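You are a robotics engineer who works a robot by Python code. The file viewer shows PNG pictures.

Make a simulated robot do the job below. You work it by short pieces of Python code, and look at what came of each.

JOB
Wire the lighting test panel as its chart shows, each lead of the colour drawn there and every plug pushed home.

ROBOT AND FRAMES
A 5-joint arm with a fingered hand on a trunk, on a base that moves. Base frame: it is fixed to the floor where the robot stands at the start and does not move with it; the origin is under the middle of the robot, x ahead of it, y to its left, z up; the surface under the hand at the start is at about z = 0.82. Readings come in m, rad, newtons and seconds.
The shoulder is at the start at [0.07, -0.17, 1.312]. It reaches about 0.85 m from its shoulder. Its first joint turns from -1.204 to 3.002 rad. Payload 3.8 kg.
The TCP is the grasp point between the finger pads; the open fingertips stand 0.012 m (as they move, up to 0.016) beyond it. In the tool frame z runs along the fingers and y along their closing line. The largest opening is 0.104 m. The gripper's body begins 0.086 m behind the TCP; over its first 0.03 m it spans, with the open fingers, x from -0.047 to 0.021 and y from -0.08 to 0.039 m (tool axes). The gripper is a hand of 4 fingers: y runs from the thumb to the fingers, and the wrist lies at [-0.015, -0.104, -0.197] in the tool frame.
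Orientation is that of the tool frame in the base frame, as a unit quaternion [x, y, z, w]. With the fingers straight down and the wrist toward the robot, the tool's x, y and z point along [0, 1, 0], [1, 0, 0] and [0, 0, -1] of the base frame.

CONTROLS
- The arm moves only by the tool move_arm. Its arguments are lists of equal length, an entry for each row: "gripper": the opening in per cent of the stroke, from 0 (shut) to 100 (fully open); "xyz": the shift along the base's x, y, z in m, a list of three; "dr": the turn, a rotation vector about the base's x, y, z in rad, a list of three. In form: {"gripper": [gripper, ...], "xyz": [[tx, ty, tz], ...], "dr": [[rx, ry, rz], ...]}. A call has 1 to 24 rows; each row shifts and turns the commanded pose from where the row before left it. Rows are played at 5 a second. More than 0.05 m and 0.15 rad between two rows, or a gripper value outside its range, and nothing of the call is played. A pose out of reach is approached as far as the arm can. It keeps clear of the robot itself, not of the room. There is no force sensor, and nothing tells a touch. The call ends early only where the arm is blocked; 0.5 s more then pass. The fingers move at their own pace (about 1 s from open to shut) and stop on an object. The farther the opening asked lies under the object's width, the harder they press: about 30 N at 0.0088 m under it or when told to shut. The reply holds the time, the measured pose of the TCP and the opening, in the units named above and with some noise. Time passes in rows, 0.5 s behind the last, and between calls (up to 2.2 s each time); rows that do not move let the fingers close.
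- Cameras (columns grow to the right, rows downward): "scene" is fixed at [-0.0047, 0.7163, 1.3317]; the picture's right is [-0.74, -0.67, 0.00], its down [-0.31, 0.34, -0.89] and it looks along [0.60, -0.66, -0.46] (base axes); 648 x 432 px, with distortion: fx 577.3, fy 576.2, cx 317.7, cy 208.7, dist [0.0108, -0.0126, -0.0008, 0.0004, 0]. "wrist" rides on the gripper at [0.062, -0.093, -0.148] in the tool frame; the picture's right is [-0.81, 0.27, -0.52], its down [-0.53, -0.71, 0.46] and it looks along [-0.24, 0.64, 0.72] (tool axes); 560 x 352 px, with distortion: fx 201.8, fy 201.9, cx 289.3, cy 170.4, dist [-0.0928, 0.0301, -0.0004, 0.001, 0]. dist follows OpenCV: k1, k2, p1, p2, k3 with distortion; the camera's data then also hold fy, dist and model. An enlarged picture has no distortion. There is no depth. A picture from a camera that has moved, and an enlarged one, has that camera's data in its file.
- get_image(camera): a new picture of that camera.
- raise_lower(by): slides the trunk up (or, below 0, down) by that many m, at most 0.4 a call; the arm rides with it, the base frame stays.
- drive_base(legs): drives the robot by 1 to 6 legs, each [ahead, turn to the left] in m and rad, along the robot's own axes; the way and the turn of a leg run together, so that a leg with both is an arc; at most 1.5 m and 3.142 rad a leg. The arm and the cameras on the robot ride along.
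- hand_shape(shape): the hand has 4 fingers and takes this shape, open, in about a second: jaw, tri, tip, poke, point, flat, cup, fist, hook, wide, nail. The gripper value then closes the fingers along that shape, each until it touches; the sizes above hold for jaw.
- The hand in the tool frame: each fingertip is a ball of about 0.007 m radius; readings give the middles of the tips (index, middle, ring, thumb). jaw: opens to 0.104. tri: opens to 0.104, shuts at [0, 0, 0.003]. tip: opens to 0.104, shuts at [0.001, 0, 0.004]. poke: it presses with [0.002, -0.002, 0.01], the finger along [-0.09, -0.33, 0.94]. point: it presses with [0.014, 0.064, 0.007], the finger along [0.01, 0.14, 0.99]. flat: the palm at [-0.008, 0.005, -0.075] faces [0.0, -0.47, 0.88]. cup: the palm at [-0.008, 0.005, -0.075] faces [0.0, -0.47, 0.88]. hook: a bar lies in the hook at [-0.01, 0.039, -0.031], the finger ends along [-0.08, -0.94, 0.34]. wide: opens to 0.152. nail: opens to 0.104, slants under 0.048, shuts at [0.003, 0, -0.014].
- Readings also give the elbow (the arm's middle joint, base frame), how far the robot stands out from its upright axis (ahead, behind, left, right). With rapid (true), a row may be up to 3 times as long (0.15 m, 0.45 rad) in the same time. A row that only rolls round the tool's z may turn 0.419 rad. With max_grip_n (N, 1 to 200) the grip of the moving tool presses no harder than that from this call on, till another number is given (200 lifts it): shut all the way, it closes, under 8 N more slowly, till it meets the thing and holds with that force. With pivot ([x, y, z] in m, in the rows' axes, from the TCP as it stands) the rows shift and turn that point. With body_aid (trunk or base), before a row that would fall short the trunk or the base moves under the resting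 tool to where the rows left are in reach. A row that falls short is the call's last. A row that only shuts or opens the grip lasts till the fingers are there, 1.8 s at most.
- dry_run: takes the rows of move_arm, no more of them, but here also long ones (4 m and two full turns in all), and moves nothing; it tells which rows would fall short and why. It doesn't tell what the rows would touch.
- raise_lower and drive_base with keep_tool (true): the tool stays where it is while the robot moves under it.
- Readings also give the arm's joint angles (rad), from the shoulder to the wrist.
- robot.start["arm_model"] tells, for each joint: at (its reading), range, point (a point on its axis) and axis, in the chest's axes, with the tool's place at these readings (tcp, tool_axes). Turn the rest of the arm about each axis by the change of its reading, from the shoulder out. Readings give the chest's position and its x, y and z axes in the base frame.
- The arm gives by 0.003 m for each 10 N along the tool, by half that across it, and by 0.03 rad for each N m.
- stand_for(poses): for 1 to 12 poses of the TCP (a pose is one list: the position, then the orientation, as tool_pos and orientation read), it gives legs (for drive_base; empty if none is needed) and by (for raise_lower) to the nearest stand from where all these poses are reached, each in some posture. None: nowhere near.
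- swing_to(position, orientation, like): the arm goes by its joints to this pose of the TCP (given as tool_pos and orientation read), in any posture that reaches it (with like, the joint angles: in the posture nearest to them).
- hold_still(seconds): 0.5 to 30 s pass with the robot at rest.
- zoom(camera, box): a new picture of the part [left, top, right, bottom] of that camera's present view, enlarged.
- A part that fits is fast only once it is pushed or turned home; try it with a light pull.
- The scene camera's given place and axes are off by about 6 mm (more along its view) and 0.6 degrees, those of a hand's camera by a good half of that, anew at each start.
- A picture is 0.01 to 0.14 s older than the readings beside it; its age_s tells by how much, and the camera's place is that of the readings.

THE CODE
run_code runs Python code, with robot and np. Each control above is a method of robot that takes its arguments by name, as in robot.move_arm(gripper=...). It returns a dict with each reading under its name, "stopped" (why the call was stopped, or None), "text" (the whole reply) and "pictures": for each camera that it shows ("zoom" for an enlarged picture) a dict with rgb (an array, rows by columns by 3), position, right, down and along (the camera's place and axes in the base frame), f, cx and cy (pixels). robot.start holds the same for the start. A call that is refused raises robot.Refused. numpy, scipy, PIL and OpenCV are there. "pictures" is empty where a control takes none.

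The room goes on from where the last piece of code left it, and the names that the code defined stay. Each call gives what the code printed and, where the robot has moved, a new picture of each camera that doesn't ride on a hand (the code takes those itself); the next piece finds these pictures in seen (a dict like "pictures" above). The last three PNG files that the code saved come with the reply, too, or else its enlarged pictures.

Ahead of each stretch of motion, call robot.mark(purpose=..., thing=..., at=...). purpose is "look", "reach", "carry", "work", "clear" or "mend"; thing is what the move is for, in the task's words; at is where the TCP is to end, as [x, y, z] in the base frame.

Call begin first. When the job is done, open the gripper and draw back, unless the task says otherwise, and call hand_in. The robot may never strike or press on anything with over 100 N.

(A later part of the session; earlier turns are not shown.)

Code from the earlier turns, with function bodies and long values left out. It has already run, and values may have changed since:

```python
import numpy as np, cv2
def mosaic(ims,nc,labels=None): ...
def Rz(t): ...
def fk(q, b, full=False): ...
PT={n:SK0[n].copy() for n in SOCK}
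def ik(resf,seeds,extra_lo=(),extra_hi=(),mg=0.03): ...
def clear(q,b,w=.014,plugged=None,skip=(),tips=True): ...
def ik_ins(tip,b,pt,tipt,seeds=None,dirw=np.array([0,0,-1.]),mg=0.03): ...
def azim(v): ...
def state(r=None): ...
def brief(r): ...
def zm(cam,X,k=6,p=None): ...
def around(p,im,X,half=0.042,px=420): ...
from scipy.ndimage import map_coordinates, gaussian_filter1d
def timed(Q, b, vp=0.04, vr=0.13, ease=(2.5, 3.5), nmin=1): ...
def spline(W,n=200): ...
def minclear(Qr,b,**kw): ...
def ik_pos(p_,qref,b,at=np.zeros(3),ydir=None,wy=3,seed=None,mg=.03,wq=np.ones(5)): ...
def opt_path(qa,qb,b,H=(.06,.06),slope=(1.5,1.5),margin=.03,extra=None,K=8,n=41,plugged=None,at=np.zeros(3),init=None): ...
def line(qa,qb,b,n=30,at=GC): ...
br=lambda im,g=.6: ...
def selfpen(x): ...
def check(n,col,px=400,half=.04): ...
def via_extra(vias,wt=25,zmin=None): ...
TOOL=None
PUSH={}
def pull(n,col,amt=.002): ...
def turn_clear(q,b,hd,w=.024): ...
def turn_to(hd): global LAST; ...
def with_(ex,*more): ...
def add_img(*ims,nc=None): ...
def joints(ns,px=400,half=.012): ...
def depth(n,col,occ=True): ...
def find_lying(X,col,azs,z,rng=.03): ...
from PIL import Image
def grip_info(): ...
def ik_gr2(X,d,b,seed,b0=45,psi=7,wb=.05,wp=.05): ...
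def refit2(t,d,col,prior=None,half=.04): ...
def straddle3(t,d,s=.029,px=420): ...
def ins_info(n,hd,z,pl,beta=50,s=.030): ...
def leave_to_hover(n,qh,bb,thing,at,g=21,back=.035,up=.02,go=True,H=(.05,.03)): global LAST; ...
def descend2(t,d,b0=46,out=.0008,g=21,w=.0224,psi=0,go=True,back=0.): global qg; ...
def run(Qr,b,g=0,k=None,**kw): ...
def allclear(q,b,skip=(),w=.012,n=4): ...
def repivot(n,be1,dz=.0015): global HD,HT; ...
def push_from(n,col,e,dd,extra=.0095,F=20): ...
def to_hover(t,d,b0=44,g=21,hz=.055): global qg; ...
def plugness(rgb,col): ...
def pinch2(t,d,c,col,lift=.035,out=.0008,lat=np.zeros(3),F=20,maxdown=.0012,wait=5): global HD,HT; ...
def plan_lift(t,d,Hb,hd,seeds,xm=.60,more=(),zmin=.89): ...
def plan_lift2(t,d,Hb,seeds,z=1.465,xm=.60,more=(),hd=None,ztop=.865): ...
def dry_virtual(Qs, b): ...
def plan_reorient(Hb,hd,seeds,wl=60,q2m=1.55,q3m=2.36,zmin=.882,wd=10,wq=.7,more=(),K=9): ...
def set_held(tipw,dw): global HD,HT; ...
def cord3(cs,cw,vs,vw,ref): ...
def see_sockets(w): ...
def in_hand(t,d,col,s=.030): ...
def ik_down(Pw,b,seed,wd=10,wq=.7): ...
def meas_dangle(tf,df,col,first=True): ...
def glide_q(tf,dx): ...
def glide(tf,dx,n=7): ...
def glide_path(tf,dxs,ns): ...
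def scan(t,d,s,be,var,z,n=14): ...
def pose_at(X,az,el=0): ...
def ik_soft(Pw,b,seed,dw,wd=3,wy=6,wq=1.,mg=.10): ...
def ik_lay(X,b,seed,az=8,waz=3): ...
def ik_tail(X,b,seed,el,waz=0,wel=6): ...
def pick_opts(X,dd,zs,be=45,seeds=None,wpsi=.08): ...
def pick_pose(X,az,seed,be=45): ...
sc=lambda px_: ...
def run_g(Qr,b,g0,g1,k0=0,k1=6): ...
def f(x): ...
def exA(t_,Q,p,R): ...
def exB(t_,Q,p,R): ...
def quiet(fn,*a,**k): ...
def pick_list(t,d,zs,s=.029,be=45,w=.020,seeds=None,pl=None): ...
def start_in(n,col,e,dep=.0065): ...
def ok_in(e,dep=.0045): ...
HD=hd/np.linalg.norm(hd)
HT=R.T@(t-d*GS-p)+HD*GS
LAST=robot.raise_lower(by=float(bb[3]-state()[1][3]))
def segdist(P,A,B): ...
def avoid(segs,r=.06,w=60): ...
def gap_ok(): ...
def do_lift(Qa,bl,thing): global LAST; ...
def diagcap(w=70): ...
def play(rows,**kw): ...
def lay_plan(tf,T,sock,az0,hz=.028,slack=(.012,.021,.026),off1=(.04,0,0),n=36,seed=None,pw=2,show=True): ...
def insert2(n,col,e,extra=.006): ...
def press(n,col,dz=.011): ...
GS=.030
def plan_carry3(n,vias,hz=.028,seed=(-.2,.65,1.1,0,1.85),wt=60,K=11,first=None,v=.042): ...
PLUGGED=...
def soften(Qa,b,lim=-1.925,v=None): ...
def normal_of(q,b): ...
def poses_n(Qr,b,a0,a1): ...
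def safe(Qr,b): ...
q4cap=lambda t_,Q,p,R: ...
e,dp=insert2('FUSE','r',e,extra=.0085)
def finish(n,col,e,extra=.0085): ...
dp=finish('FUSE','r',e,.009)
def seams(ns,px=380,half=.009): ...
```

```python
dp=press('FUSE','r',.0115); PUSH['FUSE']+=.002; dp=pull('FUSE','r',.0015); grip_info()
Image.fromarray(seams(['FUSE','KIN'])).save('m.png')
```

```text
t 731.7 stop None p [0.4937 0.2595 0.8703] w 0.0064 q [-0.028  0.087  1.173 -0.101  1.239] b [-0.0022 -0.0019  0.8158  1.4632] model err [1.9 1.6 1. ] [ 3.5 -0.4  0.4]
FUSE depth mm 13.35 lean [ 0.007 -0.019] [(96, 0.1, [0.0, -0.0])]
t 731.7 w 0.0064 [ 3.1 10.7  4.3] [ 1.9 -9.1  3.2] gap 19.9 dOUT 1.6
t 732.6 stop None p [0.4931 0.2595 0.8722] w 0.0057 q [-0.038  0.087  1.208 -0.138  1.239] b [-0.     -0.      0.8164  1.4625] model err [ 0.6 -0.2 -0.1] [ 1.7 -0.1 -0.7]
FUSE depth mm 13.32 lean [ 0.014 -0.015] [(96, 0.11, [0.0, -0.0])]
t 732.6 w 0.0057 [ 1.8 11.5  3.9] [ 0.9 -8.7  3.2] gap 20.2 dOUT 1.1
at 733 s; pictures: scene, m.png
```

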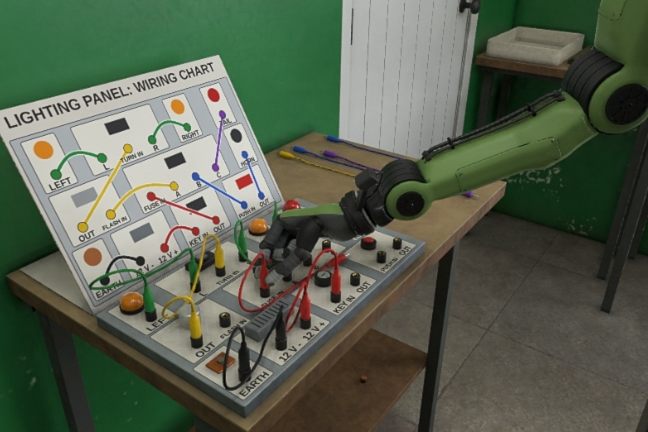

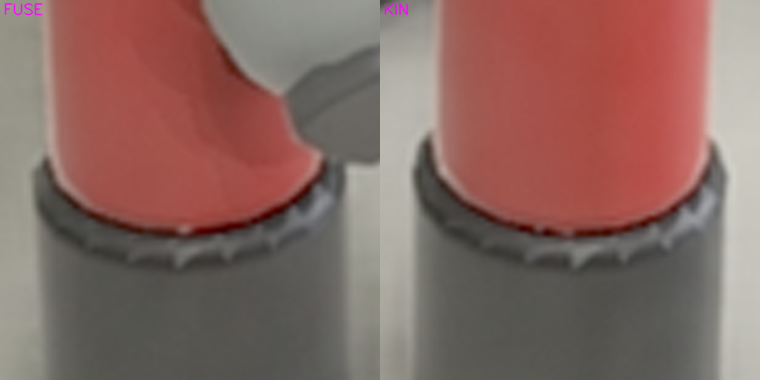

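```python
PLUGGED.add('FUSE')
r_=find_lying(np.array([.462,.10,.8463]),'r',range(235,280,5),z=.8463); print(r_)
```

```text
found 8.9 [0.4725 0.1063 0.8456] az -88.7 el -3.0 [(107, 0.14, [-0.0, 0.0])]
((array([0.4725, 0.1063, 0.8456]), array([ 0.023 , -0.9984, -0.0523])), array([[[0, 0, 0],
        [0, 0, 0],
        [0, 0, 0],
        ...,
        [0, 0, 0],
        [0, 0, 0],
        [0, 0, 0]],

       [[0, 0, 0],
        [0, 0, 0],
        [0, 0, 0],
        ...,
        [0, 0, 0],
        [0, 0, 0],
        [0, 0, 0]],

       [[0, 0, 0],
        [0, 0, 0],
        [0, 0, 0],
        ...,
        [0, 0, 0],
        [0, 0, 0],
        [0, 0, 0]],

       ...,

       [[0, 0, 0],
        [0, 0, 0],
        [0, 0, 0],
        ...,
        [0, 0, 0],
        [0, 0, 0],
        [0, 0, 0]],

       [[0, 0, 0],
        [0, 0, 0],
        [0, 0, 0],
        ...,
        [0, 0, 0],
        [0, 0, 0],
        [0, 0, 0]],

       [[0, 0, 0],
        [0, 0, 0],
        [0, 0, 0],
        ...,
        [0, 0, 0],
        [0, 0, 0],
        [0, 0, 0]]], shape=(420, 420, 3), dtype=uint8))
at 733 s; pictures: 2926_zoom.png, 2927_zoom.png
```

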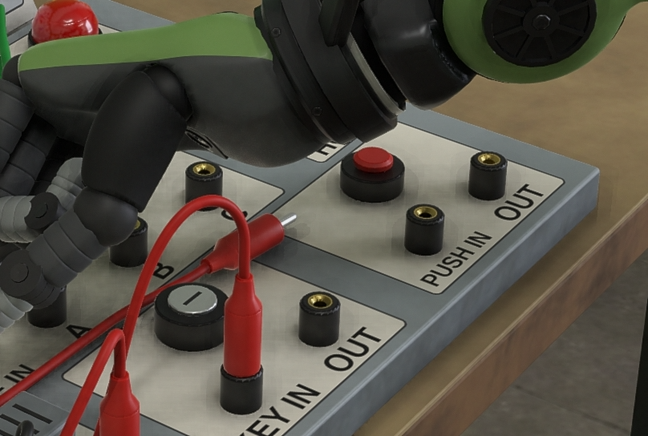

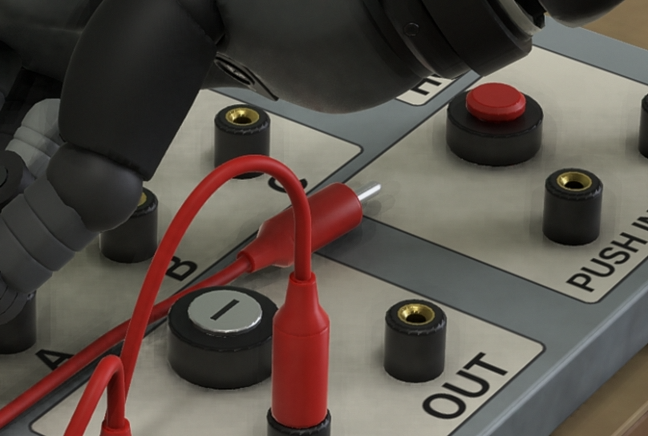

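```python
(t,d),im=r_; Image.fromarray(im).save('m.png')
q0,b=state(); out=pick_list(t,d,[1.463,1.44],s=.030,be=44,w=.0224,seeds={'pos':[np.r_[-.45,.55,1.3,-1.7,1.51,1.78,0,np.radians(44)]]})
for c_,x,bb in out:
    p,R=fk(x[:5],bb); print('cam',(p+R@np.array([.062,-.093,-.148])).round(3),'wrist',(p+R@np.array([-.015,-.104,-.197])).round(3)); print(allclear(x[:5],bb,['panel'],.0224,7))
    print([ins_info('KOUT',x[5],bb[3],PLUGGED,be_) for be_ in (45,50)])
```

```text
pos 1.463: 0.0 [-0.42  0.57  1.33 -1.67  1.49  1.75] psi 0 be 44 [(0.0006, 'B'), (0.0009, 'panel'), (0.0105, 'KOUT')]
pos 1.440: 0.0 [-0.43  0.6   1.44 -1.75  1.47  1.71] psi 0 be 44 [(0.0006, 'B'), (0.0009, 'panel'), (0.0105, 'KOUT')]
cam [0.376 0.283 0.917] wrist [0.365 0.26  1.006]
[(0.0006, 'B', [0.004, 0.026, -0.018]), (0.0105, 'KOUT', [0.0, -0.027, -0.017]), (0.0143, 'key', [0.0, -0.029, -0.025]), (0.0157, 'KIN', [0.0, -0.027, -0.082]), (0.0163, 'C', [0.001, 0.018, 0.004]), (0.017, 'key2', [0.0, -0.029, -0.025]), (0.0211, 'table', [0.001, 0.018, 0.004])]
['157:22key', '153:22key']
cam [0.376 0.283 0.917] wrist [0.365 0.26  1.006]
[(0.0006, 'B', [0.004, 0.026, -0.018]), (0.0105, 'KOUT', [0.0, -0.027, -0.017]), (0.0143, 'key', [0.0, -0.029, -0.025]), (0.0157, 'KIN', [0.0, -0.027, -0.082]), (0.0163, 'C', [0.001, 0.018, 0.004]), (0.017, 'key2', [0.0, -0.029, -0.025]), (0.0211, 'table', [0.001, 0.018, 0.004])]
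['160:22key', '156:20key']
at 733 s; pictures: m.png
```

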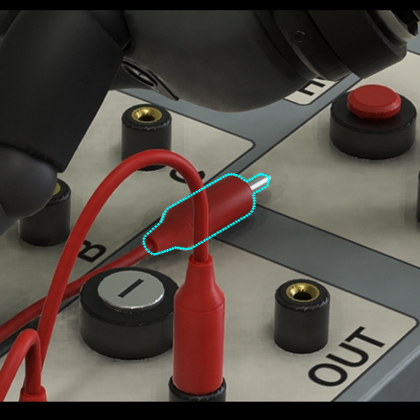

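```python
X=t-d*GS; dh=Rz(np.radians(5))@d; Xh=X+np.array([-.0012,0,0]); th=Xh+dh*GS
q0,b=state(); out=pick_list(th,dh,[1.463],s=.030,be=44,w=.0214,seeds={'pos':[np.r_[-.45,.55,1.3,-1.7,1.51,1.78,0,np.radians(44)]]})
c_,x,bb=out[0]; qg=x[:5]; print(allclear(qg,bb,['panel'],.0214,6)); pg,Rg=fk(qg,bb); qh=ik_pos(pg+[0,0,.05],qg,bb,ydir=Rg[:,1],wy=4,mg=.06); print(qh,fk(qh,b)[0],turn_clear(qh,b,bb[2]))
print(leave_to_hover('FUSE',qh,b,'second plug of the second red lead',X,go=False))
```

```text
pos 1.463: 0.0 [-0.51  0.58  1.37 -1.63  1.51  1.81] psi -0 be 44 [(0.0009, 'panel'), (0.0012, 'B'), (0.0096, 'KOUT')]
[(0.0012, 'B', [0.004, 0.026, -0.018]), (0.0096, 'KOUT', [0.0, -0.027, -0.017]), (0.012, 'KIN', [0.0, -0.027, -0.082]), (0.0167, 'key', [0.0, -0.028, -0.025]), (0.0186, 'C', [0.001, 0.017, 0.004]), (0.0198, 'key2', [0.0, -0.028, -0.025])]
[-0.4976  0.6184  1.4623 -1.8688  1.3926] [ 0.3743 -0.3173  0.9008] (0.0257, 'KIN', [0.066, -0.103, -0.16])
[[ 0.494  0.244  0.895 -0.106  0.119  1.305 -0.091  1.247]
 [ 0.483  0.153  0.954 -0.36   0.329  1.807 -0.481  1.264]
 [ 0.462  0.044  0.945 -0.501  0.516  2.02  -0.953  1.267]
 [ 0.441 -0.066  0.937 -0.567  0.616  2.072 -1.371  1.275]
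 [ 0.418 -0.173  0.935 -0.587  0.659  1.986 -1.702  1.293]
 [ 0.392 -0.273  0.927 -0.56   0.657  1.723 -1.889  1.339]
 [ 0.374 -0.317  0.901 -0.498  0.618  1.462 -1.869  1.393]]
21 every row is in reach (0, 18, (0.0401, 'FUSE', [0.0, -0.019, 0.003])) (0.0814, 'table', [0.002, 0.022, -0.003])
True
at 733 s; pictures: scene
```

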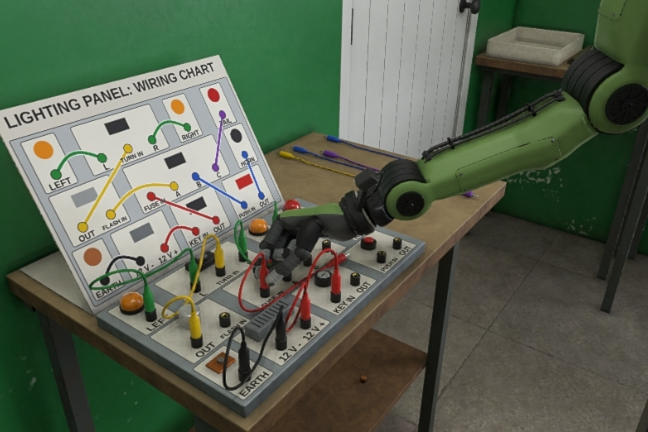

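```python
Xh=X+np.array([-.002,0,0]); th=Xh+d*GS
q0,b=state(); out=pick_list(th,d,[1.463],s=.030,be=44,w=.0214,seeds={'pos':[np.r_[-.45,.55,1.3,-1.7,1.51,1.78,0,np.radians(44)]]})
c_,x,bb=out[0]; qg=x[:5]; pg,Rg=fk(qg,bb); qh=ik_pos(pg+[0,0,.065],qg,bb,ydir=Rg[:,1],wy=3,mg=.08); print(qh,fk(qh,b)[0],turn_clear(qh,b,bb[2])); p,R=fk(qh,bb); print('cam',p+R@np.array([.062,-.093,-.148]))
ok=quiet(leave_to_hover,'FUSE',qh,b,'second plug of the second red lead',X); print(ok); brief(LAST)
(t,d),im=find_lying(X,'r',range(260,285,5),z=.8463); Image.fromarray(mosaic([im,seams(['FUSE'],420)],2)).save('m.png')
```

```text
pos 1.463: 0.0 [-0.43  0.57  1.33 -1.67  1.5   1.75] psi 0 be 44 [(0.0009, 'panel'), (0.0017, 'B'), (0.0092, 'KOUT')]
[-0.4833  0.6364  1.5399 -1.9271  1.4129] [ 0.3901 -0.2967  0.9158] (0.0452, 'KIN', [0.066, -0.103, -0.16])
cam [0.3641 0.285  0.9586]
True
t 738.1 stop None p [ 0.3883 -0.2982  0.9145] w 0.0237 q [-0.489  0.634  1.543 -1.923  1.419] b [ 0.0005 -0.0002  0.8161  1.4627] model err [-0.2 -0.8 -0.3] [ 0.9 -0.6  0.3]
found 8.9 [0.4726 0.1062 0.8457] az -89.0 el -2.5 [(112, 0.15, [-0.0, 0.0])]
at 738 s; pictures: scene, m.png
```

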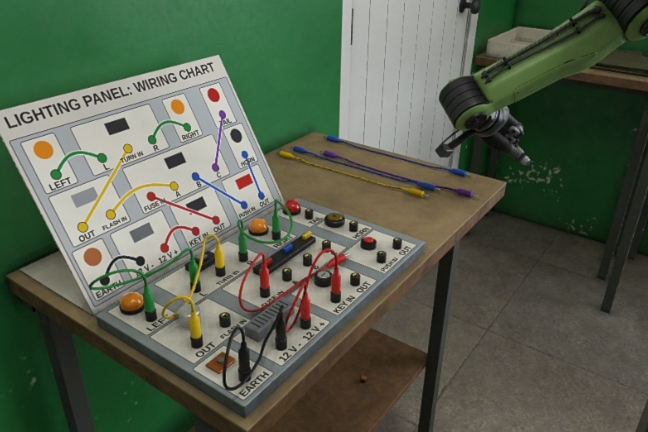

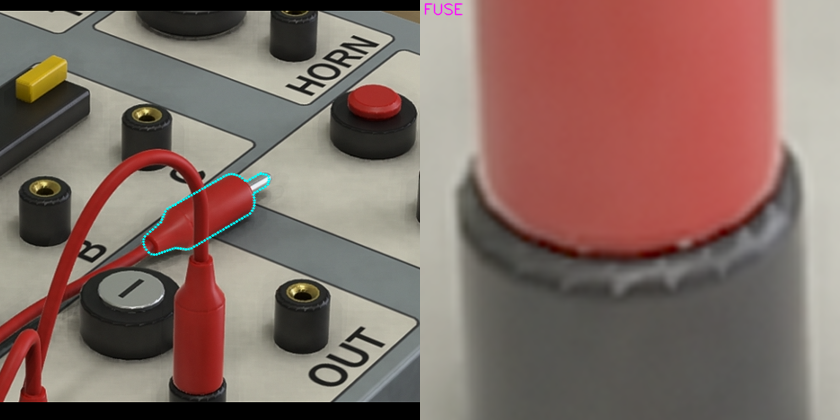

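```python
for n in ('R','RIGHT'): depth(n,'g',False)
v=zm('scene',np.array([.53,.19,.86]),3); Image.fromarray(mosaic([np.array(Image.fromarray(br(v['rgb'],.8)).resize((900,600),Image.LANCZOS)),mosaic([seams(['R'],300),seams(['RIGHT'],300)],1)],2)).save('m.png')
```

```text
R depth mm 13.13 lean [0.032 0.   ] [(113, 0.16, [0.0, -0.0])]
RIGHT depth mm 13.18 lean [ 0.025 -0.018] [(125, 0.1, [-0.0, -0.0])]
at 738 s; pictures: m.png
```

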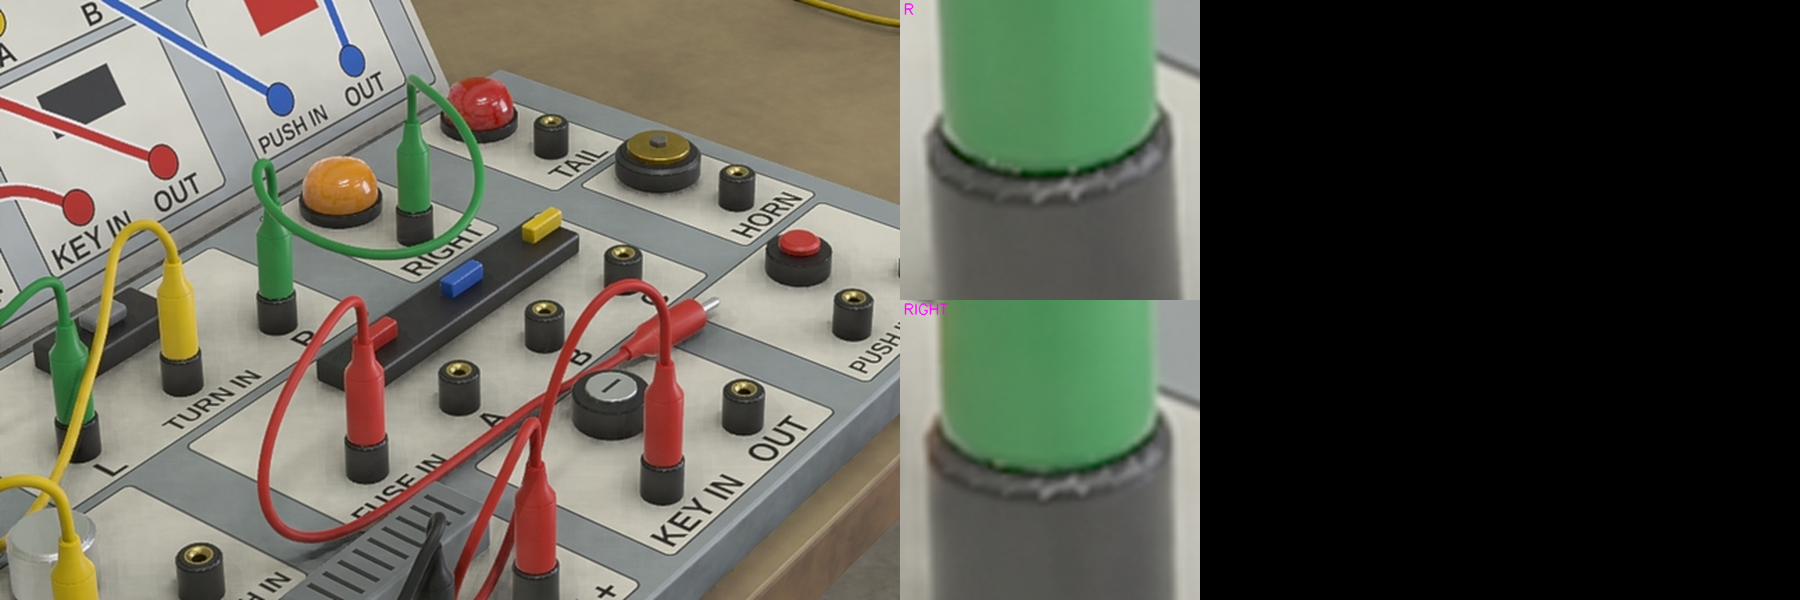

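```python
robot.mark(purpose='reach',thing='second plug of the second red lead',at=[float(x) for x in (t-d*GS)])
turn_to(1.755)
t,d=refit2(t,d,'r',prior=lambda t_,d_:np.array([((t_-d_*.014)[2]-.8463)/.0005,d_[2]/.08])); print(t,d,azim(d))
```

```text
t 741.0 stop None p [0.4693 0.1402 0.914 ] w 0.0237 q [-0.492  0.635  1.548 -1.923  1.419] b [ 0.0007 -0.0003  1.7628  1.4625] model err [ 0.8 -0.6 -1.1] [-0.9  0.8 -1.4]
refine ['KOUT', 'PIN', 'A'] cost 0.8 tool-reading mm [-0.8  0.1  0.9]
moved mm [-0.1 -0.3 -0. ] grip pt [ 0.4 -0.3 -0.4] [-0.0025 -0.9995 -0.0303] [(57, 0.1, [-0.0, 0.0]), (101, 0.12, [-0.0, 0.0])]
[0.4725 0.1059 0.8457] [-0.0025 -0.9995 -0.0303] -90.14395540621534
at 741 s; pictures: scene, m.png
```

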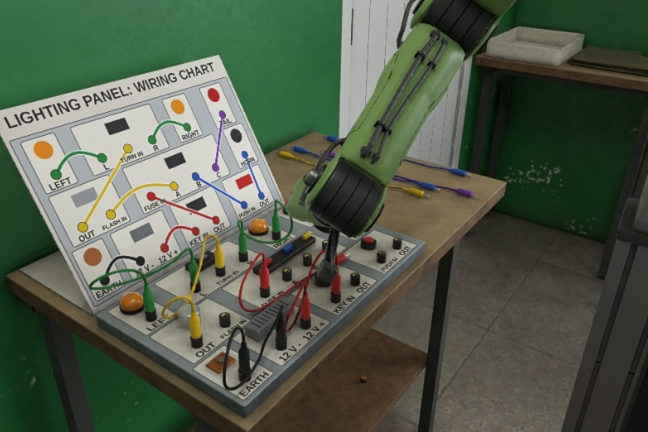

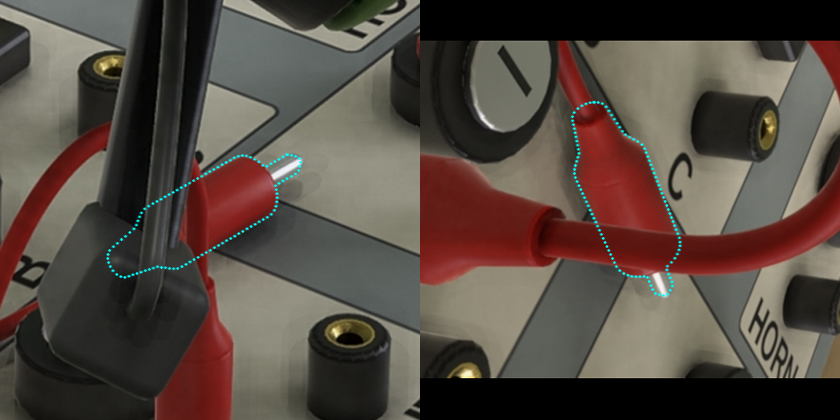

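```python
q0,b=state()
for s_,sh,w_,be in ((.030,0,.0237,44),(.029,.0012,.0205,44),(.0285,.0015,.0205,44),(.0285,.0015,.0205,47)):
    X=t-d*s_+[-sh,0,.0012]; q_=quiet(ik_gr2,X,d,b,qg,be,0,wb=.12,wp=.02); print(s_,sh,w_,q_.round(2),[c[:2] for c in allclear(q_,b,['panel','table'],w_,4)])
```

```text
0.03 0 0.0237 [-0.38  0.56  1.25 -1.7   1.46] [(-0.0012, 'B'), (0.0099, 'KOUT'), (0.0117, 'key'), (0.0143, 'KIN')]
0.029 0.0012 0.0205 [-0.38  0.56  1.26 -1.7   1.46] [(0.0005, 'B'), (0.0104, 'KOUT'), (0.0123, 'key'), (0.0136, 'KIN')]
0.0285 0.0015 0.0205 [-0.38  0.56  1.26 -1.7   1.46] [(0.0009, 'B'), (0.0103, 'KOUT'), (0.0127, 'key'), (0.0135, 'KIN')]
0.0285 0.0015 0.0205 [-0.39  0.56  1.27 -1.7   1.47] [(0.0012, 'B'), (0.0103, 'KOUT'), (0.0129, 'key'), (0.0136, 'KIN')]
at 741 s; pictures: none, as the robot has not moved
```

```python
for rot in (-3,-5,-7):
  for s_,sh,w_,be in ((.029,.001,.0205,45),(.029,.0015,.0237,45)):
    X=t-d*s_+[-sh,0,.0012]; dh=Rz(np.radians(rot))@d; import io,contextlib
    f_=io.StringIO()
    with contextlib.redirect_stdout(f_): q_=ik_gr2(X,dh,b,qg,be,0,wb=.12,wp=.02)
    print(rot,w_,f_.getvalue().strip(),[c[:2] for c in allclear(q_,b,['panel','table'],w_,4)])
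```

```text
-3 0.0205 grasp 0.52 [-0.313  0.551  1.159 -1.737  1.428] [38.4  0.3] [(-0.0003, 'B'), (0.0033, 'VM'), (0.0092, 'key'), (0.0107, 'KOUT')]
-3 0.0237 grasp 0.51 [-0.314  0.551  1.161 -1.738  1.429] [38.5  0.3] [(-0.0005, 'B'), (0.0037, 'VM'), (0.0087, 'KOUT'), (0.0097, 'key')]
-5 0.0205 grasp 0.91 [-0.265  0.546  1.085 -1.753  1.405] [36.2  0.4] [(-0.0058, 'VM'), (-0.0012, 'B'), (0.0073, 'key'), (0.0091, 'key2')]
-5 0.0237 grasp 0.9 [-0.266  0.546  1.088 -1.754  1.406] [36.2  0.4] [(-0.0054, 'VM'), (-0.0013, 'B'), (0.0078, 'key'), (0.009, 'KOUT')]
-7 0.0205 grasp 1.37 [-0.217  0.542  1.007 -1.763  1.384] [34.1  0.4] [(-0.0137, 'VM'), (-0.0022, 'B'), (0.0055, 'key'), (0.007, 'key2')]
-7 0.0237 grasp 1.36 [-0.218  0.541  1.01  -1.765  1.385] [34.1  0.4] [(-0.0133, 'VM'), (-0.0022, 'B'), (0.0059, 'key'), (0.0074, 'key2')]
at 741 s; pictures: none, as the robot has not moved
```

```python
GS=.029; dh=Rz(np.radians(1))@d; X=t-d*GS+[-.0015,0,0]
c=descend2(X+dh*GS,dh,46,out=.0012,g=18,w=.0205,psi=0)
if c is not None: c=straddle3(t,d,GS)
```

```text
grasp 0.07 [-0.411  0.565  1.296 -1.684  1.483] [43.6  0.2]
every row is in reach [(0.0175, 'B'), (0.0073, 'B'), (0.0019, 'B'), (0.0007, 'B')]
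t 742.6 stop None p [0.4715 0.1387 0.8514] w 0.0184 q [-0.408  0.565  1.3   -1.691  1.482] b [0.0004 0.0001 1.7619 1.4626] model err [ 1.  -0.3  0.2] [-2.2  1.  -1.3]
refine ['KOUT', 'A'] cost 0.5 tool-reading mm [-0.8 -1.  -0.6]
plug - GC: along 0.3 y 0.6 out 1.6 dir in tool [-0.688  0.002  0.726] w 0.0184 [[0.0005, 0.0152, 0.0041], [0.0003, -0.0164, 0.0029]]
refine ['KOUT', 'A'] cost 0.5 tool-reading mm [-0.8 -1.1 -0.6]
plug - GC: along 0.2 y 2.0 out 1.6 dir in tool [-0.688 -0.015  0.726] w 0.0184 [[0.0005, 0.0152, 0.0041], [0.0003, -0.0164, 0.0029]]
at 743 s; pictures: scene, m.png
```

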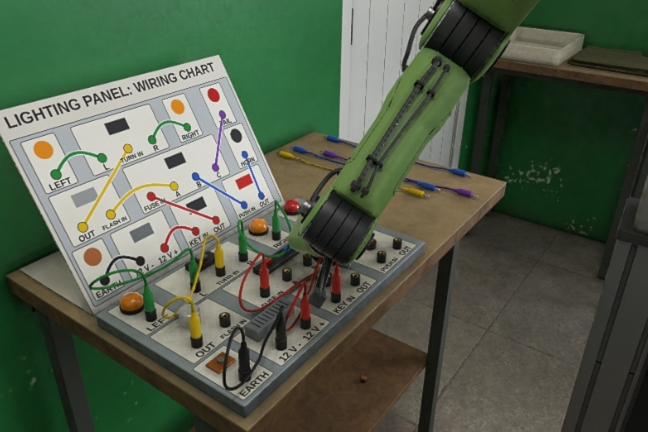

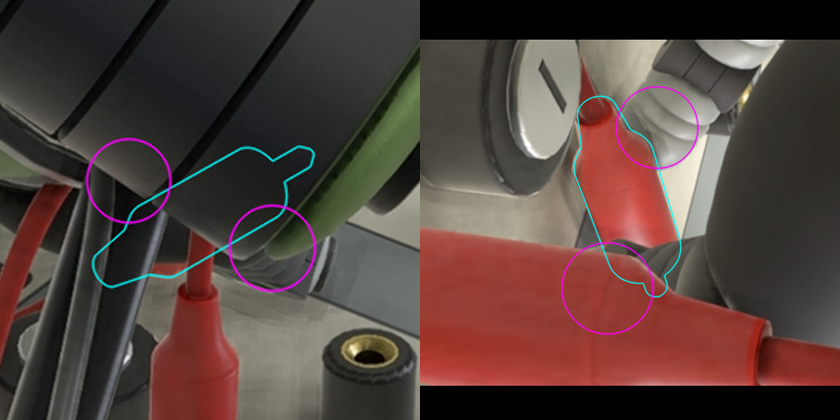

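```python
R_=TOOL[1]; ct=R_.T@c; ct[1]*=.4
V=pinch2(t,d,R_@ct,'r',lift=.03,out=.0008,F=20,wait=6)
```

```text
t 744.6 stop None p [0.4721 0.1371 0.8509] w 0.0057 q [-0.407  0.565  1.293 -1.691  1.48 ] b [0.0004 0.0001 1.7618 1.4625] model err [ 0.6 -0.1 -0. ] [ 0.9 -0.3  2.2]
t 744.6 w 0.0057 [ 1.1 11.6  4.6] [ -2.3 -10.2   3. ] gap 22.1 dOUT 3.5
t 745.8 stop None p [0.4724 0.1402 0.8799] w 0.0037 q [-0.414  0.592  1.368 -1.831  1.459] b [0.0007 0.     1.7619 1.4625] model err [ 0.2  1.3 -1.5] [0.6 3.  0.6]
t 745.8 w 0.0037 [ 0.6 10.2  5.3] [ -2.4 -10.9   3.3] gap 21.4 dOUT 3.5
refine ['KOUT'] cost 0.9 tool-reading mm [-0.7 -1.9  0.8]
held [-0.0211  0.0015  0.0256] [-0.7246  0.0472  0.6876] beta 46.5 out 1.5 s 29.4 y 0.4 [(0, 0.0, [-0.0, -0.0]), (52, 0.14, [0.0, -0.0])]
   out_GC 1.4
at 746 s; pictures: scene, m.png
```

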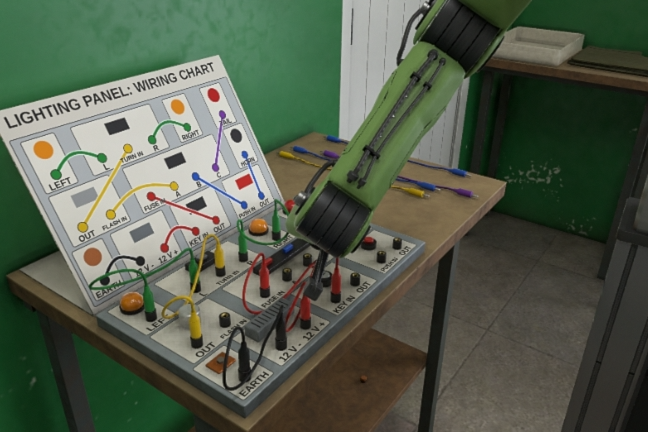

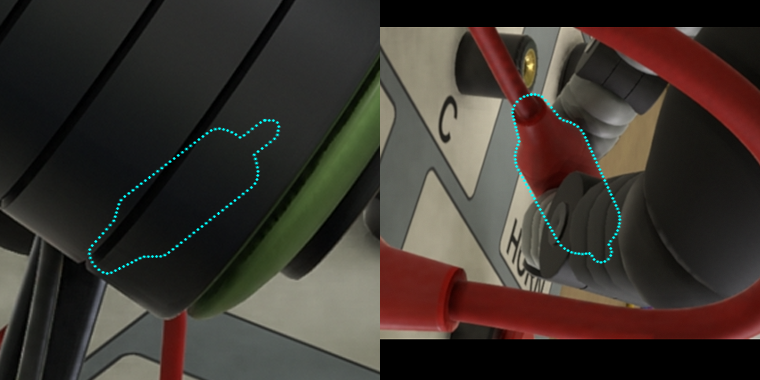

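```python
GS=.030
Qr,b,ok=plan_carry3('KOUT',[(.2,(.468,.125,.925)),(.55,(.42,.115,.945))],seed=(-1.,.9,1.2,.8,1.7),first='FUSE',wt=35,K=9); print(ok)
for q in Qr[:12:2]: p,R=fk(q,b); print((p+R@np.array([.062,-.093,-.148])).round(3),end=' ')
```

```text
end 0.0 [-0.94  0.79  0.97  1.01  1.63] az 168 home 0.0 (0.0217, 'key', [0.001, 0.012, 0.004])
26 every row is in reach (0, 26, (0.0263, 'KIN', [0.0, -0.029, -0.065]))
[-0.41  0.59  1.37 -1.83  1.46] tail [0.471 0.16  0.875] dist 0.109 dir [ 0.04 -0.99  0.09] (0.0264, 'KIN') 0.0
[-0.55  0.63  1.54 -1.77  1.52] tail [0.474 0.159 0.887] dist 0.108 dir [ 0.15 -0.99 -0.  ] (0.0329, 'C') 0.0
[-0.82  0.77  1.8  -1.58  1.66] tail [0.481 0.16  0.918] dist 0.107 dir [ 0.36 -0.92 -0.17] (0.0548, 'B') 0.0
[-1.02  1.    1.76 -1.22  1.81] tail [0.535 0.182 0.932] dist 0.097 dir [ 0.55 -0.79 -0.27] (0.0452, 'RIGHT') 0.0
[-1.08  1.15  1.54 -0.83  1.89] tail [0.597 0.213 0.933] dist 0.119 dir [ 0.64 -0.68 -0.36] (0.0391, 'R') 0.0
[-1.11  1.2   1.34 -0.44  1.95] tail [0.626 0.228 0.932] dist 0.14 dir [ 0.63 -0.6  -0.49] (0.046, 'R') 0.0
[-1.12  1.2   1.18 -0.05  1.98] tail [0.626 0.223 0.935] dist 0.141 dir [ 0.54 -0.54 -0.64] (0.0462, 'R') 0.0
[-1.12  1.16  1.04  0.34  2.01] tail [0.602 0.204 0.944] dist 0.13 dir [ 0.39 -0.48 -0.79] (0.0372, 'R') 0.0
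[-1.12  1.1   0.96  0.69  2.02] tail [0.556 0.174 0.96 ] dist 0.124 dir [ 0.17 -0.41 -0.9 ] (0.0484, 'RIGHT') 0.0
[-1.12  1.    0.97  0.96  2.01] tail [0.492 0.144 0.976] dist 0.143 dir [-0.06 -0.33 -0.94] (0.0657, 'RIGHT') 0.0
[-1.11  0.88  1.05  1.13  1.96] tail [0.418 0.122 0.992] dist 0.186 dir [-0.28 -0.2  -0.94] (0.0922, 'KIN') 0.0
[-1.01  0.78  1.01  1.13  1.78] tail [0.398 0.132 0.969] dist 0.179 dir [-0.21 -0.04 -0.98] (0.0665, 'KIN') 0.0
[-0.95  0.79  0.98  1.02  1.65] tail [0.417 0.153 0.941] dist 0.143 dir [-0.02 -0.   -1.  ] (0.0362, 'KIN') 0.0
True
[0.377 0.291 0.928] [0.367 0.273 0.952] [0.355 0.235 1.003] [0.399 0.218 1.028] [0.466 0.224 1.039] [0.512 0.221 1.058]
at 746 s; pictures: scene
```

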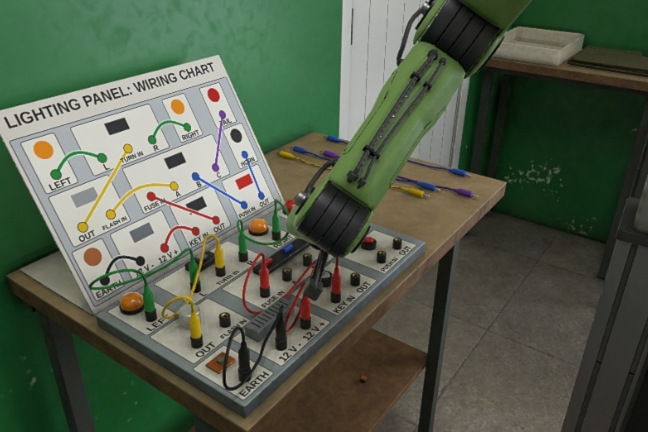

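```python
Qr,b,ok=plan_carry3('KOUT',[(.17,(.468,.135,.93)),(.35,(.455,.16,.975)),(.52,(.44,.18,.99)),(.68,(.43,.18,.985)),(.83,(.42,.165,.96))],seed=(-1.,.9,1.2,.8,1.7),first='FUSE',wt=45,K=10); print(ok)
for q in Qr[:12:2]: p,R=fk(q,b); print((p+R@np.array([.062,-.093,-.148])).round(3),end=' ')
```

```text
end 0.0 [-0.94  0.79  0.97  1.01  1.63] az 168 home 0.0 (0.0217, 'key', [0.001, 0.012, 0.004])
26 every row is in reach (0, 26, (0.0263, 'KIN', [0.0, -0.029, -0.065]))
[-0.41  0.59  1.37 -1.83  1.46] tail [0.471 0.16  0.875] dist 0.109 dir [ 0.04 -0.99  0.09] (0.0264, 'KIN') 0.0
[-0.54  0.63  1.55 -1.79  1.46] tail [0.467 0.157 0.89 ] dist 0.112 dir [ 0.17 -0.98  0.04] (0.0382, 'C') 0.0
[-0.79  0.74  1.85 -1.68  1.48] tail [0.456 0.153 0.924] dist 0.12 dir [ 0.42 -0.91 -0.06] (0.0677, 'C') 0.0
[-0.98  0.89  2.03 -1.5   1.5 ] tail [0.443 0.162 0.949] dist 0.125 dir [ 0.63 -0.76 -0.15] (0.0805, 'KIN') 0.0
[-1.1   1.1   1.93 -1.19  1.55] tail [0.485 0.195 0.948] dist 0.085 dir [ 0.79 -0.58 -0.2 ] (0.0744, 'FUSE') 0.0
[-1.12  1.25  1.7  -0.85  1.59] tail [0.549 0.242 0.944] dist 0.073 dir [ 0.85 -0.46 -0.25] (0.0387, 'R') 0.0
[-1.12  1.32  1.48 -0.46  1.63] tail [0.582 0.278 0.945] dist 0.099 dir [ 0.85 -0.35 -0.38] (0.0387, 'TURN') 0.0
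[-1.12  1.34  1.32 -0.06  1.67] tail [0.577 0.286 0.948] dist 0.097 dir [ 0.77 -0.28 -0.58] (0.0355, 'TURN') 0.0
[-1.12  1.32  1.2   0.32  1.71] tail [0.55  0.273 0.959] dist 0.081 dir [ 0.6  -0.22 -0.77] (0.038, 'TURN') 0.0
[-1.12  1.27  1.12  0.67  1.74] tail [0.512 0.246 0.979] dist 0.083 dir [ 0.38 -0.18 -0.91] (0.0577, 'FUSE') 0.0
[-1.12  1.18  1.1   0.96  1.76] tail [0.465 0.208 1.   ] dist 0.119 dir [ 0.11 -0.15 -0.98] (0.0866, 'FUSE') 0.0
[-1.06  0.96  1.09  1.09  1.71] tail [0.414 0.166 0.992] dist 0.157 dir [-0.1  -0.04 -0.99] (0.0688, 'KIN') 0.0
[-0.95  0.81  0.98  1.02  1.64] tail [0.419 0.156 0.945] dist 0.14 dir [-0.01  0.   -1.  ] (0.0352, 'KIN') 0.0
True
[0.377 0.291 0.928] [0.359 0.271 0.953] [0.328 0.232 1.004] [0.31  0.202 1.046] [0.351 0.2   1.052] [0.419 0.224 1.052]
at 746 s; pictures: scene
```

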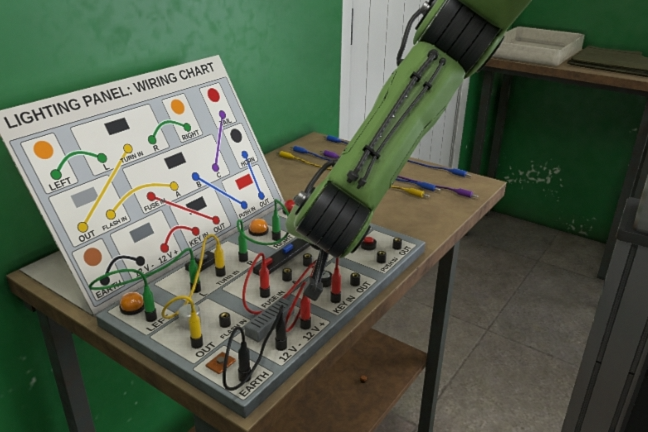

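```python
def scan4(Pw,b,q4s,seed,wz=3):
    out=[];x0=np.array(seed,float)
    for q4 in q4s:
        def f(x):
            p,R=fk(x,b); return np.r_[(p-Pw)*np.array([1,1,wz])*100,(x[3]-q4)*300,R[2,1]*3,selfpen(x)*60]
        o=ik(f,[x0,np.r_[-1.1,.8,2.1,q4,1.5]],mg=.03); x0=o.x; p,R=fk(o.x,b); print(o.x.round(2),p.round(3),(R@HD).round(2)); out.append(o.x)
    return np.array(out)
q0,b=state()
for hd in (1.76,1.55):
    b1=b.copy(); b1[2]=hd; print(hd); scan4(np.array([.43,.15,.955]),b1,[-1.5,-1.1,-.7,-.3,.1,.5,.9],q0)
```

```text
1.76
[-1.05  0.9   2.12 -1.5   1.99] [0.43  0.15  0.955] [ 0.36 -0.83 -0.42]
[-1.12  0.98  2.13 -1.1   0.33] [0.429 0.156 0.954] [ 0.95  0.28 -0.16]
[-1.12  1.04  2.05 -0.7  -0.31] [0.41  0.22  0.939] [ 0.48  0.84 -0.24]
[-1.12  1.15  1.94 -0.3  -0.05] [0.386 0.259 0.931] [ 0.43  0.85 -0.3 ]
[-1.12  1.17  1.62  0.1   2.26] [0.387 0.259 0.931] [ 0.   -0.44 -0.9 ]
[-1.12  1.05  1.37  0.5   2.56] [0.412 0.219 0.939] [-0.41 -0.43 -0.8 ]
[-1.12  0.99  1.15  0.9   1.95] [0.429 0.156 0.954] [-0.12 -0.26 -0.96]
1.55
[-0.85  0.83  2.14 -1.5   2.13] [0.43  0.15  0.955] [ 0.03 -0.75 -0.66]
[-1.08  1.09  2.13 -1.1   2.08] [0.43  0.15  0.955] [ 0.28 -0.69 -0.66]
[-1.12  1.17  2.11 -0.7   0.25] [0.428 0.158 0.953] [ 0.83  0.47 -0.3 ]
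[-1.12  1.25  1.98 -0.3   0.18] [0.417 0.196 0.946] [ 0.63  0.69 -0.36]
[-1.12  1.27  1.68  0.1   1.99] [0.418 0.196 0.946] [ 0.16 -0.36 -0.92]
[-1.12  1.19  1.47  0.5   1.93] [0.428 0.159 0.953] [ 0.02 -0.28 -0.96]
[-1.1   1.01  1.4   0.9  -0.66] [0.43  0.15  0.955] [0.03 0.99 0.13]
at 746 s; pictures: none, as the robot has not moved
```

```python
qE=ik_ins(PT['KOUT']+[0,0,.028],b,HD,HT,[np.array([-.94,.79,.97,1.01,1.63])]).x
W=[q0,ik_pos(fk(q0,b)[0]+[-.004,-.002,.045],q0+[-.3,.1,.4,.1,0],b,mg=.08)]
for q4,Pw in ((-1.45,(.45,.16,.965)),(-1.0,(.43,.21,.98)),(-.5,(.41,.27,.985)),(0,(.40,.29,.985)),(.5,(.41,.245,.985)),(.92,(.42,.175,.975))):
    def f(x):
        p,R=fk(x,b); return np.r_[(p-np.array(Pw))*np.array([1,1,5])*100,(x[3]-q4)*100,(x[4]-np.interp(q4,[-1.8,1.0],[1.46,1.63]))*10,selfpen(x)*60]
    W.append(ik(f,[W[-1]],mg=.05).x)
W.append(ik_ins(PT['KOUT']+[0,0,.052],b,HD,HT,[qE]).x); W.append(qE)
Q=spline(W,240); Q=gaussian_filter1d(Q,6,axis=0,mode='nearest'); Q[0]=q0; Q[-1]=qE; Q[:,0]=np.maximum(Q[:,0],-1.11); Qr=timed(Q,b,.042,.145,(2,3)); print(len(Qr),minclear(Qr,b))
for q in Qr[::2]:
    p,R=fk(q,b); tail=p+R@(HT-HD*.055); print(q.round(2),'tip',(p+R@HT).round(3),'dist',np.linalg.norm(tail-PT['FUSE']-[0,0,.045]).round(3),'dir',(R@HD).round(2),clear(q,b,.012)[:2],'cam',(p+R@np.array([.062,-.093,-.148])).round(2))
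```

```text
28 (0, 28, (0.0263, 'KIN', [0.0, -0.029, -0.065]))
[-0.41  0.59  1.37 -1.83  1.46] tip [0.474 0.106 0.88 ] dist 0.109 dir [ 0.04 -0.99  0.09] (0.0264, 'KIN') cam [0.38 0.29 0.93]
[-0.54  0.63  1.56 -1.82  1.45] tip [0.475 0.104 0.897] dist 0.11 dir [ 0.17 -0.98  0.05] (0.0421, 'KIN') cam [0.36 0.27 0.95]
[-0.77  0.75  1.85 -1.71  1.46] tip [0.486 0.11  0.929] dist 0.114 dir [ 0.43 -0.9  -0.03] (0.0716, 'B') cam [0.33 0.24 1.01]
[-0.96  0.9   2.03 -1.55  1.48] tip [0.485 0.128 0.949] dist 0.119 dir [ 0.64 -0.76 -0.12] (0.085, 'KIN') cam [0.31 0.21 1.05]
[-1.09  1.04  2.14 -1.38  1.46] tip [0.466 0.153 0.957] dist 0.128 dir [ 0.79 -0.58 -0.2 ] (0.0705, 'KIN') cam [0.29 0.19 1.08]
[-1.11  1.17  2.17 -1.2   1.38] tip [0.447 0.204 0.959] dist 0.13 dir [ 0.89 -0.36 -0.29] (0.0667, 'KIN') cam [0.28 0.2  1.1 ]
[-1.1   1.31  2.13 -1.    1.28] tip [0.439 0.264 0.961] dist 0.134 dir [ 0.93 -0.1  -0.34] (0.0671, 'VP') cam [0.29 0.21 1.11]
[-1.1   1.48  2.06 -0.69  1.32] tip [0.409 0.329 0.961] dist 0.171 dir [ 0.87  0.12 -0.48] (0.0746, 'VM') cam [0.3  0.24 1.12]
[-1.1   1.58  1.92 -0.3   1.46] tip [0.383 0.354 0.952] dist 0.194 dir [ 0.72  0.15 -0.68] (0.0805, 'VM') cam [0.32 0.27 1.14]
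[-1.1   1.57  1.73  0.09  1.61] tip [0.377 0.351 0.95 ] dist 0.195 dir [ 0.54  0.08 -0.84] (0.0826, 'VM') cam [0.36 0.28 1.15]
[-1.1   1.43  1.55  0.44  1.71] tip [0.384 0.312 0.948] dist 0.171 dir [ 0.32 -0.04 -0.95] (0.0778, 'VM') cam [0.41 0.25 1.15]
[-1.11  1.24  1.36  0.76  1.76] tip [0.397 0.244 0.946] dist 0.145 dir [ 0.09 -0.12 -0.99] (0.0745, 'VP') cam [0.46 0.19 1.14]
[-1.06  0.98  1.13  1.    1.66] tip [0.417 0.172 0.926] dist 0.144 dir [-0.   -0.04 -1.  ] (0.0557, 'KIN') cam [0.48 0.09 1.11]
[-0.95  0.81  0.98  1.01  1.63] tip [0.42  0.156 0.888] dist 0.139 dir [ 0.  0. -1.] (0.0351, 'KIN') cam [0.47 0.06 1.07]
at 746 s; pictures: none, as the robot has not moved
```

```python
q0,b=state(); p0,_=fk(q0,b)
qL=ik_pos(p0+[-.006,.028,.06],q0,b,mg=.08); print(qL.round(2),fk(qL,b)[0],(fk(qL,b)[1]@HD).round(2),minclear(line(q0,qL,b),b))
def carry_from(qa,b,n,vias,seed,first,wt=35,K=9,hz=.028,init=None):
    o=ik_ins(PT[n]+[0,0,hz],b,HD,HT,[np.array(seed)]); q1=o.x; o2=ik_ins(PT[n]-[0,0,.0134],b,HD,HT,[q1]); print('end',round(o.cost,1),q1.round(2),'az',round(azim(fk(q1,b)[1][:,2])),'home',round(o2.cost,1),allclear(o2.x,b,[n],.012,2))
    Q=opt_path(qa,q1,b,H=(.04,.04),slope=(.8,.8),margin=.04,K=K,extra=with_(via_extra([(a,np.array(x)) for a,x in vias],wt),lambda t_,Q,p,R:np.maximum(0,-1.09-Q[:,0])*60),init=init)
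    Qr=timed(Q,b,.042,.145,(2,3)); print(len(Qr),minclear(Qr,b))
    for q in Qr[::2]:
        p,R=fk(q,b); tail=p+R@(HT-HD*.055); print(q.round(2),'tip',(p+R@HT).round(3),'dist',np.linalg.norm(tail-PT[first]-[0,0,.045]).round(3),'dir',(R@HD).round(2),clear(q,b,.012)[:2])
    return Qr
b1=b.copy(); b1[2]=1.48; print(turn_clear(qL,b,1.48))
Qr=carry_from(qL,b1,'KOUT',[(.3,(.44,.09,.95)),(.6,(.42,.14,.95))],(-.8,.8,1.2,.6,1.7),'FUSE')
```

```text
[-0.55  0.69  1.72 -1.93  1.37] [0.4662 0.1669 0.9413] [ 0.27 -0.96  0.08] (0, 30, (0.0263, 'KIN', [0.0, -0.029, -0.065]))
(0.0584, 'KIN', [0.0, -0.028, -0.017])
end 0.0 [-0.87  0.84  1.31  0.6   1.72] az 150 home 0.0 [(0.0206, 'key', [0.001, 0.012, 0.004]), (0.0232, 'key2', [0.002, 0.016, -0.003])]
20 (18, 20, (0.0345, 'KIN', [0.001, 0.014, 0.004]))
[-0.55  0.69  1.72 -1.93  1.37] tip [ 0.494 -0.002  0.94 ] dist 0.215 dir [-0.   -1.    0.08] (0.0764, 'button')
[-0.63  0.73  1.84 -1.86  1.37] tip [0.494 0.007 0.945] dist 0.208 dir [ 0.11 -0.99  0.01] (0.083, 'button')
[-0.78  0.81  2.03 -1.69  1.4 ] tip [0.484 0.03  0.949] dist 0.194 dir [ 0.33 -0.94 -0.14] (0.0893, 'button')
[-0.9   0.88  2.13 -1.45  1.43] tip [0.464 0.059 0.942] dist 0.181 dir [ 0.48 -0.82 -0.31] (0.0888, 'button')
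[-1.01  0.99  2.15 -1.15  1.47] tip [0.447 0.09  0.932] dist 0.169 dir [ 0.57 -0.67 -0.47] (0.0888, 'PIN')
[-1.08  1.12  2.07 -0.78  1.53] tip [0.438 0.12  0.917] dist 0.156 dir [ 0.59 -0.5  -0.63] (0.0627, 'KIN')
[-1.09  1.14  1.91 -0.41  1.58] tip [0.432 0.137 0.9  ] dist 0.146 dir [ 0.5  -0.39 -0.78] (0.0433, 'KIN')
[-1.05  1.07  1.71 -0.03  1.63] tip [0.429 0.144 0.887] dist 0.14 dir [ 0.33 -0.29 -0.9 ] (0.0365, 'KIN')
[-0.96  0.95  1.49  0.34  1.68] tip [0.424 0.15  0.883] dist 0.138 dir [ 0.13 -0.14 -0.98] (0.0353, 'KIN')
[-0.88  0.85  1.33  0.58  1.71] tip [0.42  0.155 0.883] dist 0.138 dir [ 0.01 -0.02 -1.  ] (0.0351, 'KIN')
at 746 s; pictures: none, as the robot has not moved
```

```python
qL=ik_pos(p0+[-.008,.036,.062],q0,b,mg=.08); print(qL.round(2),fk(qL,b)[0])
qm=ik_pos(p0+[-.002,.006,.035],(q0+qL)/2,b,mg=.08)
b1=b.copy(); b1[2]=1.50; p,R=fk(qL,b1); print('dist',np.linalg.norm(p+R@(HT-HD*.055)-PT['FUSE']-[0,0,.045]))
robot.mark(purpose='carry',thing='second plug of the second red lead to socket KEY OUT',at=[float(x) for x in PT['KOUT']+[0,0,.058]])
if run(timed(spline([q0,qm,qL]),b,.022,.1,(1.5,2)),b,0) and gap_ok():
    turn_to(1.50); grip_info()
    if gap_ok():
        q0,b=state(); Qr=carry_from(q0,b,'KOUT',[(.3,(.445,.095,.955)),(.6,(.425,.135,.955))],(-.8,.8,1.2,.6,1.7),'FUSE')
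v=zm('scene',np.array([.47,.19,.88]),3); Image.fromarray(br(v['rgb'],.8)).resize((900,600),Image.LANCZOS).save('m.png')
```

```text
[-0.54  0.7   1.73 -1.93  1.37] [0.4642 0.1749 0.9433]
dist 0.19737475589315362
in reach 7
t 747.7 stop None p [0.4641 0.1716 0.9438] w 0.0037 q [-0.55   0.698  1.742 -1.934  1.372] b [0.0006 0.0001 1.7619 1.4625] model err [ 0.9  0.5 -0.6] [-0.6  2.2  0.4]
t 749.5 stop None p [0.4922 0.0438 0.9441] w 0.0037 q [-0.55   0.698  1.738 -1.932  1.372] b [ 0.0005 -0.0004  1.4971  1.4625] model err [-0.2  1.   0.2] [ 4.1  0.8 -0.4]
t 749.5 w 0.0037 [ 0.6 10.2  5.3] [ -2.4 -10.9   3.3] gap 21.4 dOUT 3.5
end 0.0 [-0.88  0.84  1.29  0.63  1.71] az 151 home 0.0 [(0.0207, 'key', [0.001, 0.012, 0.004]), (0.0232, 'key2', [0.002, 0.016, -0.003])]
20 (19, 20, (0.0343, 'KIN', [0.001, 0.014, 0.004]))
[-0.55  0.7   1.74 -1.93  1.37] tip [0.493 0.01  0.942] dist 0.203 dir [ 0.02 -1.    0.07] (0.0772, 'button')
[-0.63  0.74  1.85 -1.86  1.38] tip [0.495 0.017 0.946] dist 0.199 dir [ 0.14 -0.99  0.  ] (0.0829, 'button')
[-0.79  0.82  2.02 -1.67  1.39] tip [0.489 0.036 0.95 ] dist 0.189 dir [ 0.37 -0.92 -0.13] (0.0897, 'button')
[-0.93  0.92  2.12 -1.43  1.41] tip [0.473 0.063 0.946] dist 0.177 dir [ 0.53 -0.8  -0.28] (0.0924, 'button')
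[-1.02  1.02  2.13 -1.13  1.44] tip [0.455 0.095 0.934] dist 0.165 dir [ 0.63 -0.64 -0.45] (0.0887, 'KIN')
[-1.08  1.12  2.03 -0.75  1.48] tip [0.444 0.124 0.913] dist 0.15 dir [ 0.63 -0.48 -0.62] (0.058, 'KIN')
[-1.09  1.14  1.88 -0.37  1.54] tip [0.438 0.138 0.895] dist 0.142 dir [ 0.53 -0.36 -0.77] (0.0408, 'KIN')
[-1.06  1.08  1.68  0.02  1.6 ] tip [0.431 0.145 0.885] dist 0.138 dir [ 0.35 -0.27 -0.9 ] (0.0355, 'KIN')
[-0.97  0.95  1.47  0.38  1.67] tip [0.424 0.15  0.883] dist 0.138 dir [ 0.14 -0.13 -0.98] (0.0353, 'KIN')
[-0.89  0.85  1.31  0.6   1.71] tip [0.42  0.155 0.883] dist 0.138 dir [ 0.01 -0.02 -1.  ] (0.035, 'KIN')
at 750 s; pictures: scene, m.png
```

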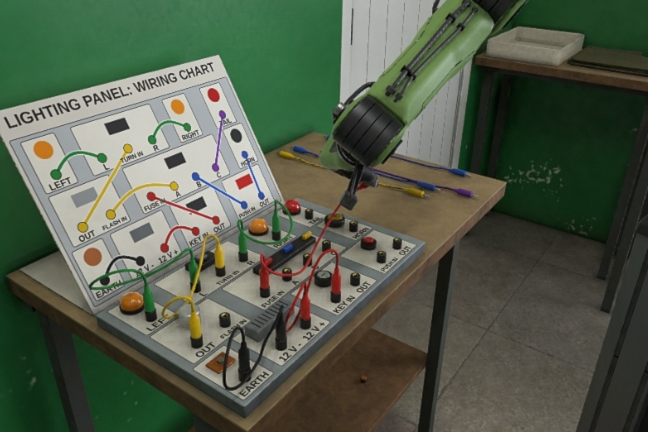

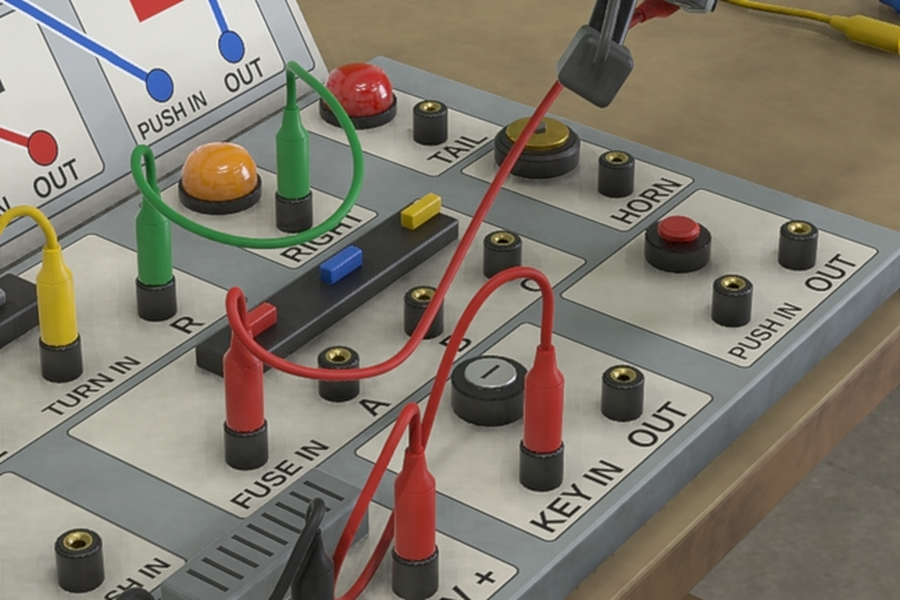

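```python
if run(Qr,b,0):
    grip_info(); e=check('KOUT','r')
    v=zm('scene',np.array([.45,.2,.87]),3); add_img(np.array(Image.fromarray(br(v['rgb'],.8)).resize((600,400),Image.LANCZOS)))
```

```text
in reach 20
t 753.9 stop None p [0.4238 0.1535 0.9144] w 0.0038 q [-0.878  0.838  1.286  0.627  1.71 ] b [0.0008 0.     1.4972 1.4625] model err [-0.9  0.2 -0.5] [ 2.7 -0.5  1. ]
t 753.9 w 0.0038 [ 0.6 10.2  5.3] [  0.4 -10.7   3. ] gap 21.0 dOUT 1.8
refine ['PIN'] cost 1.6 tool-reading mm [ 0.5 -1.2  0.8]
held [-0.0214 -0.0011  0.0252] [-0.7538 -0.058   0.6545] beta 49.0 out 1.6 s 30.3 y 0.9 [(91, 0.05, [-0.6, 0.5]), (42, 0.11, [0.0, -0.2])]
tip-KOUT [ 0.7 -3.  27.1] dir [-0.013 -0.115 -0.993] tips [0.0006, 0.0102, 0.0053] [0.0004, -0.0107, 0.003]
at 754 s; pictures: scene, m.png
```

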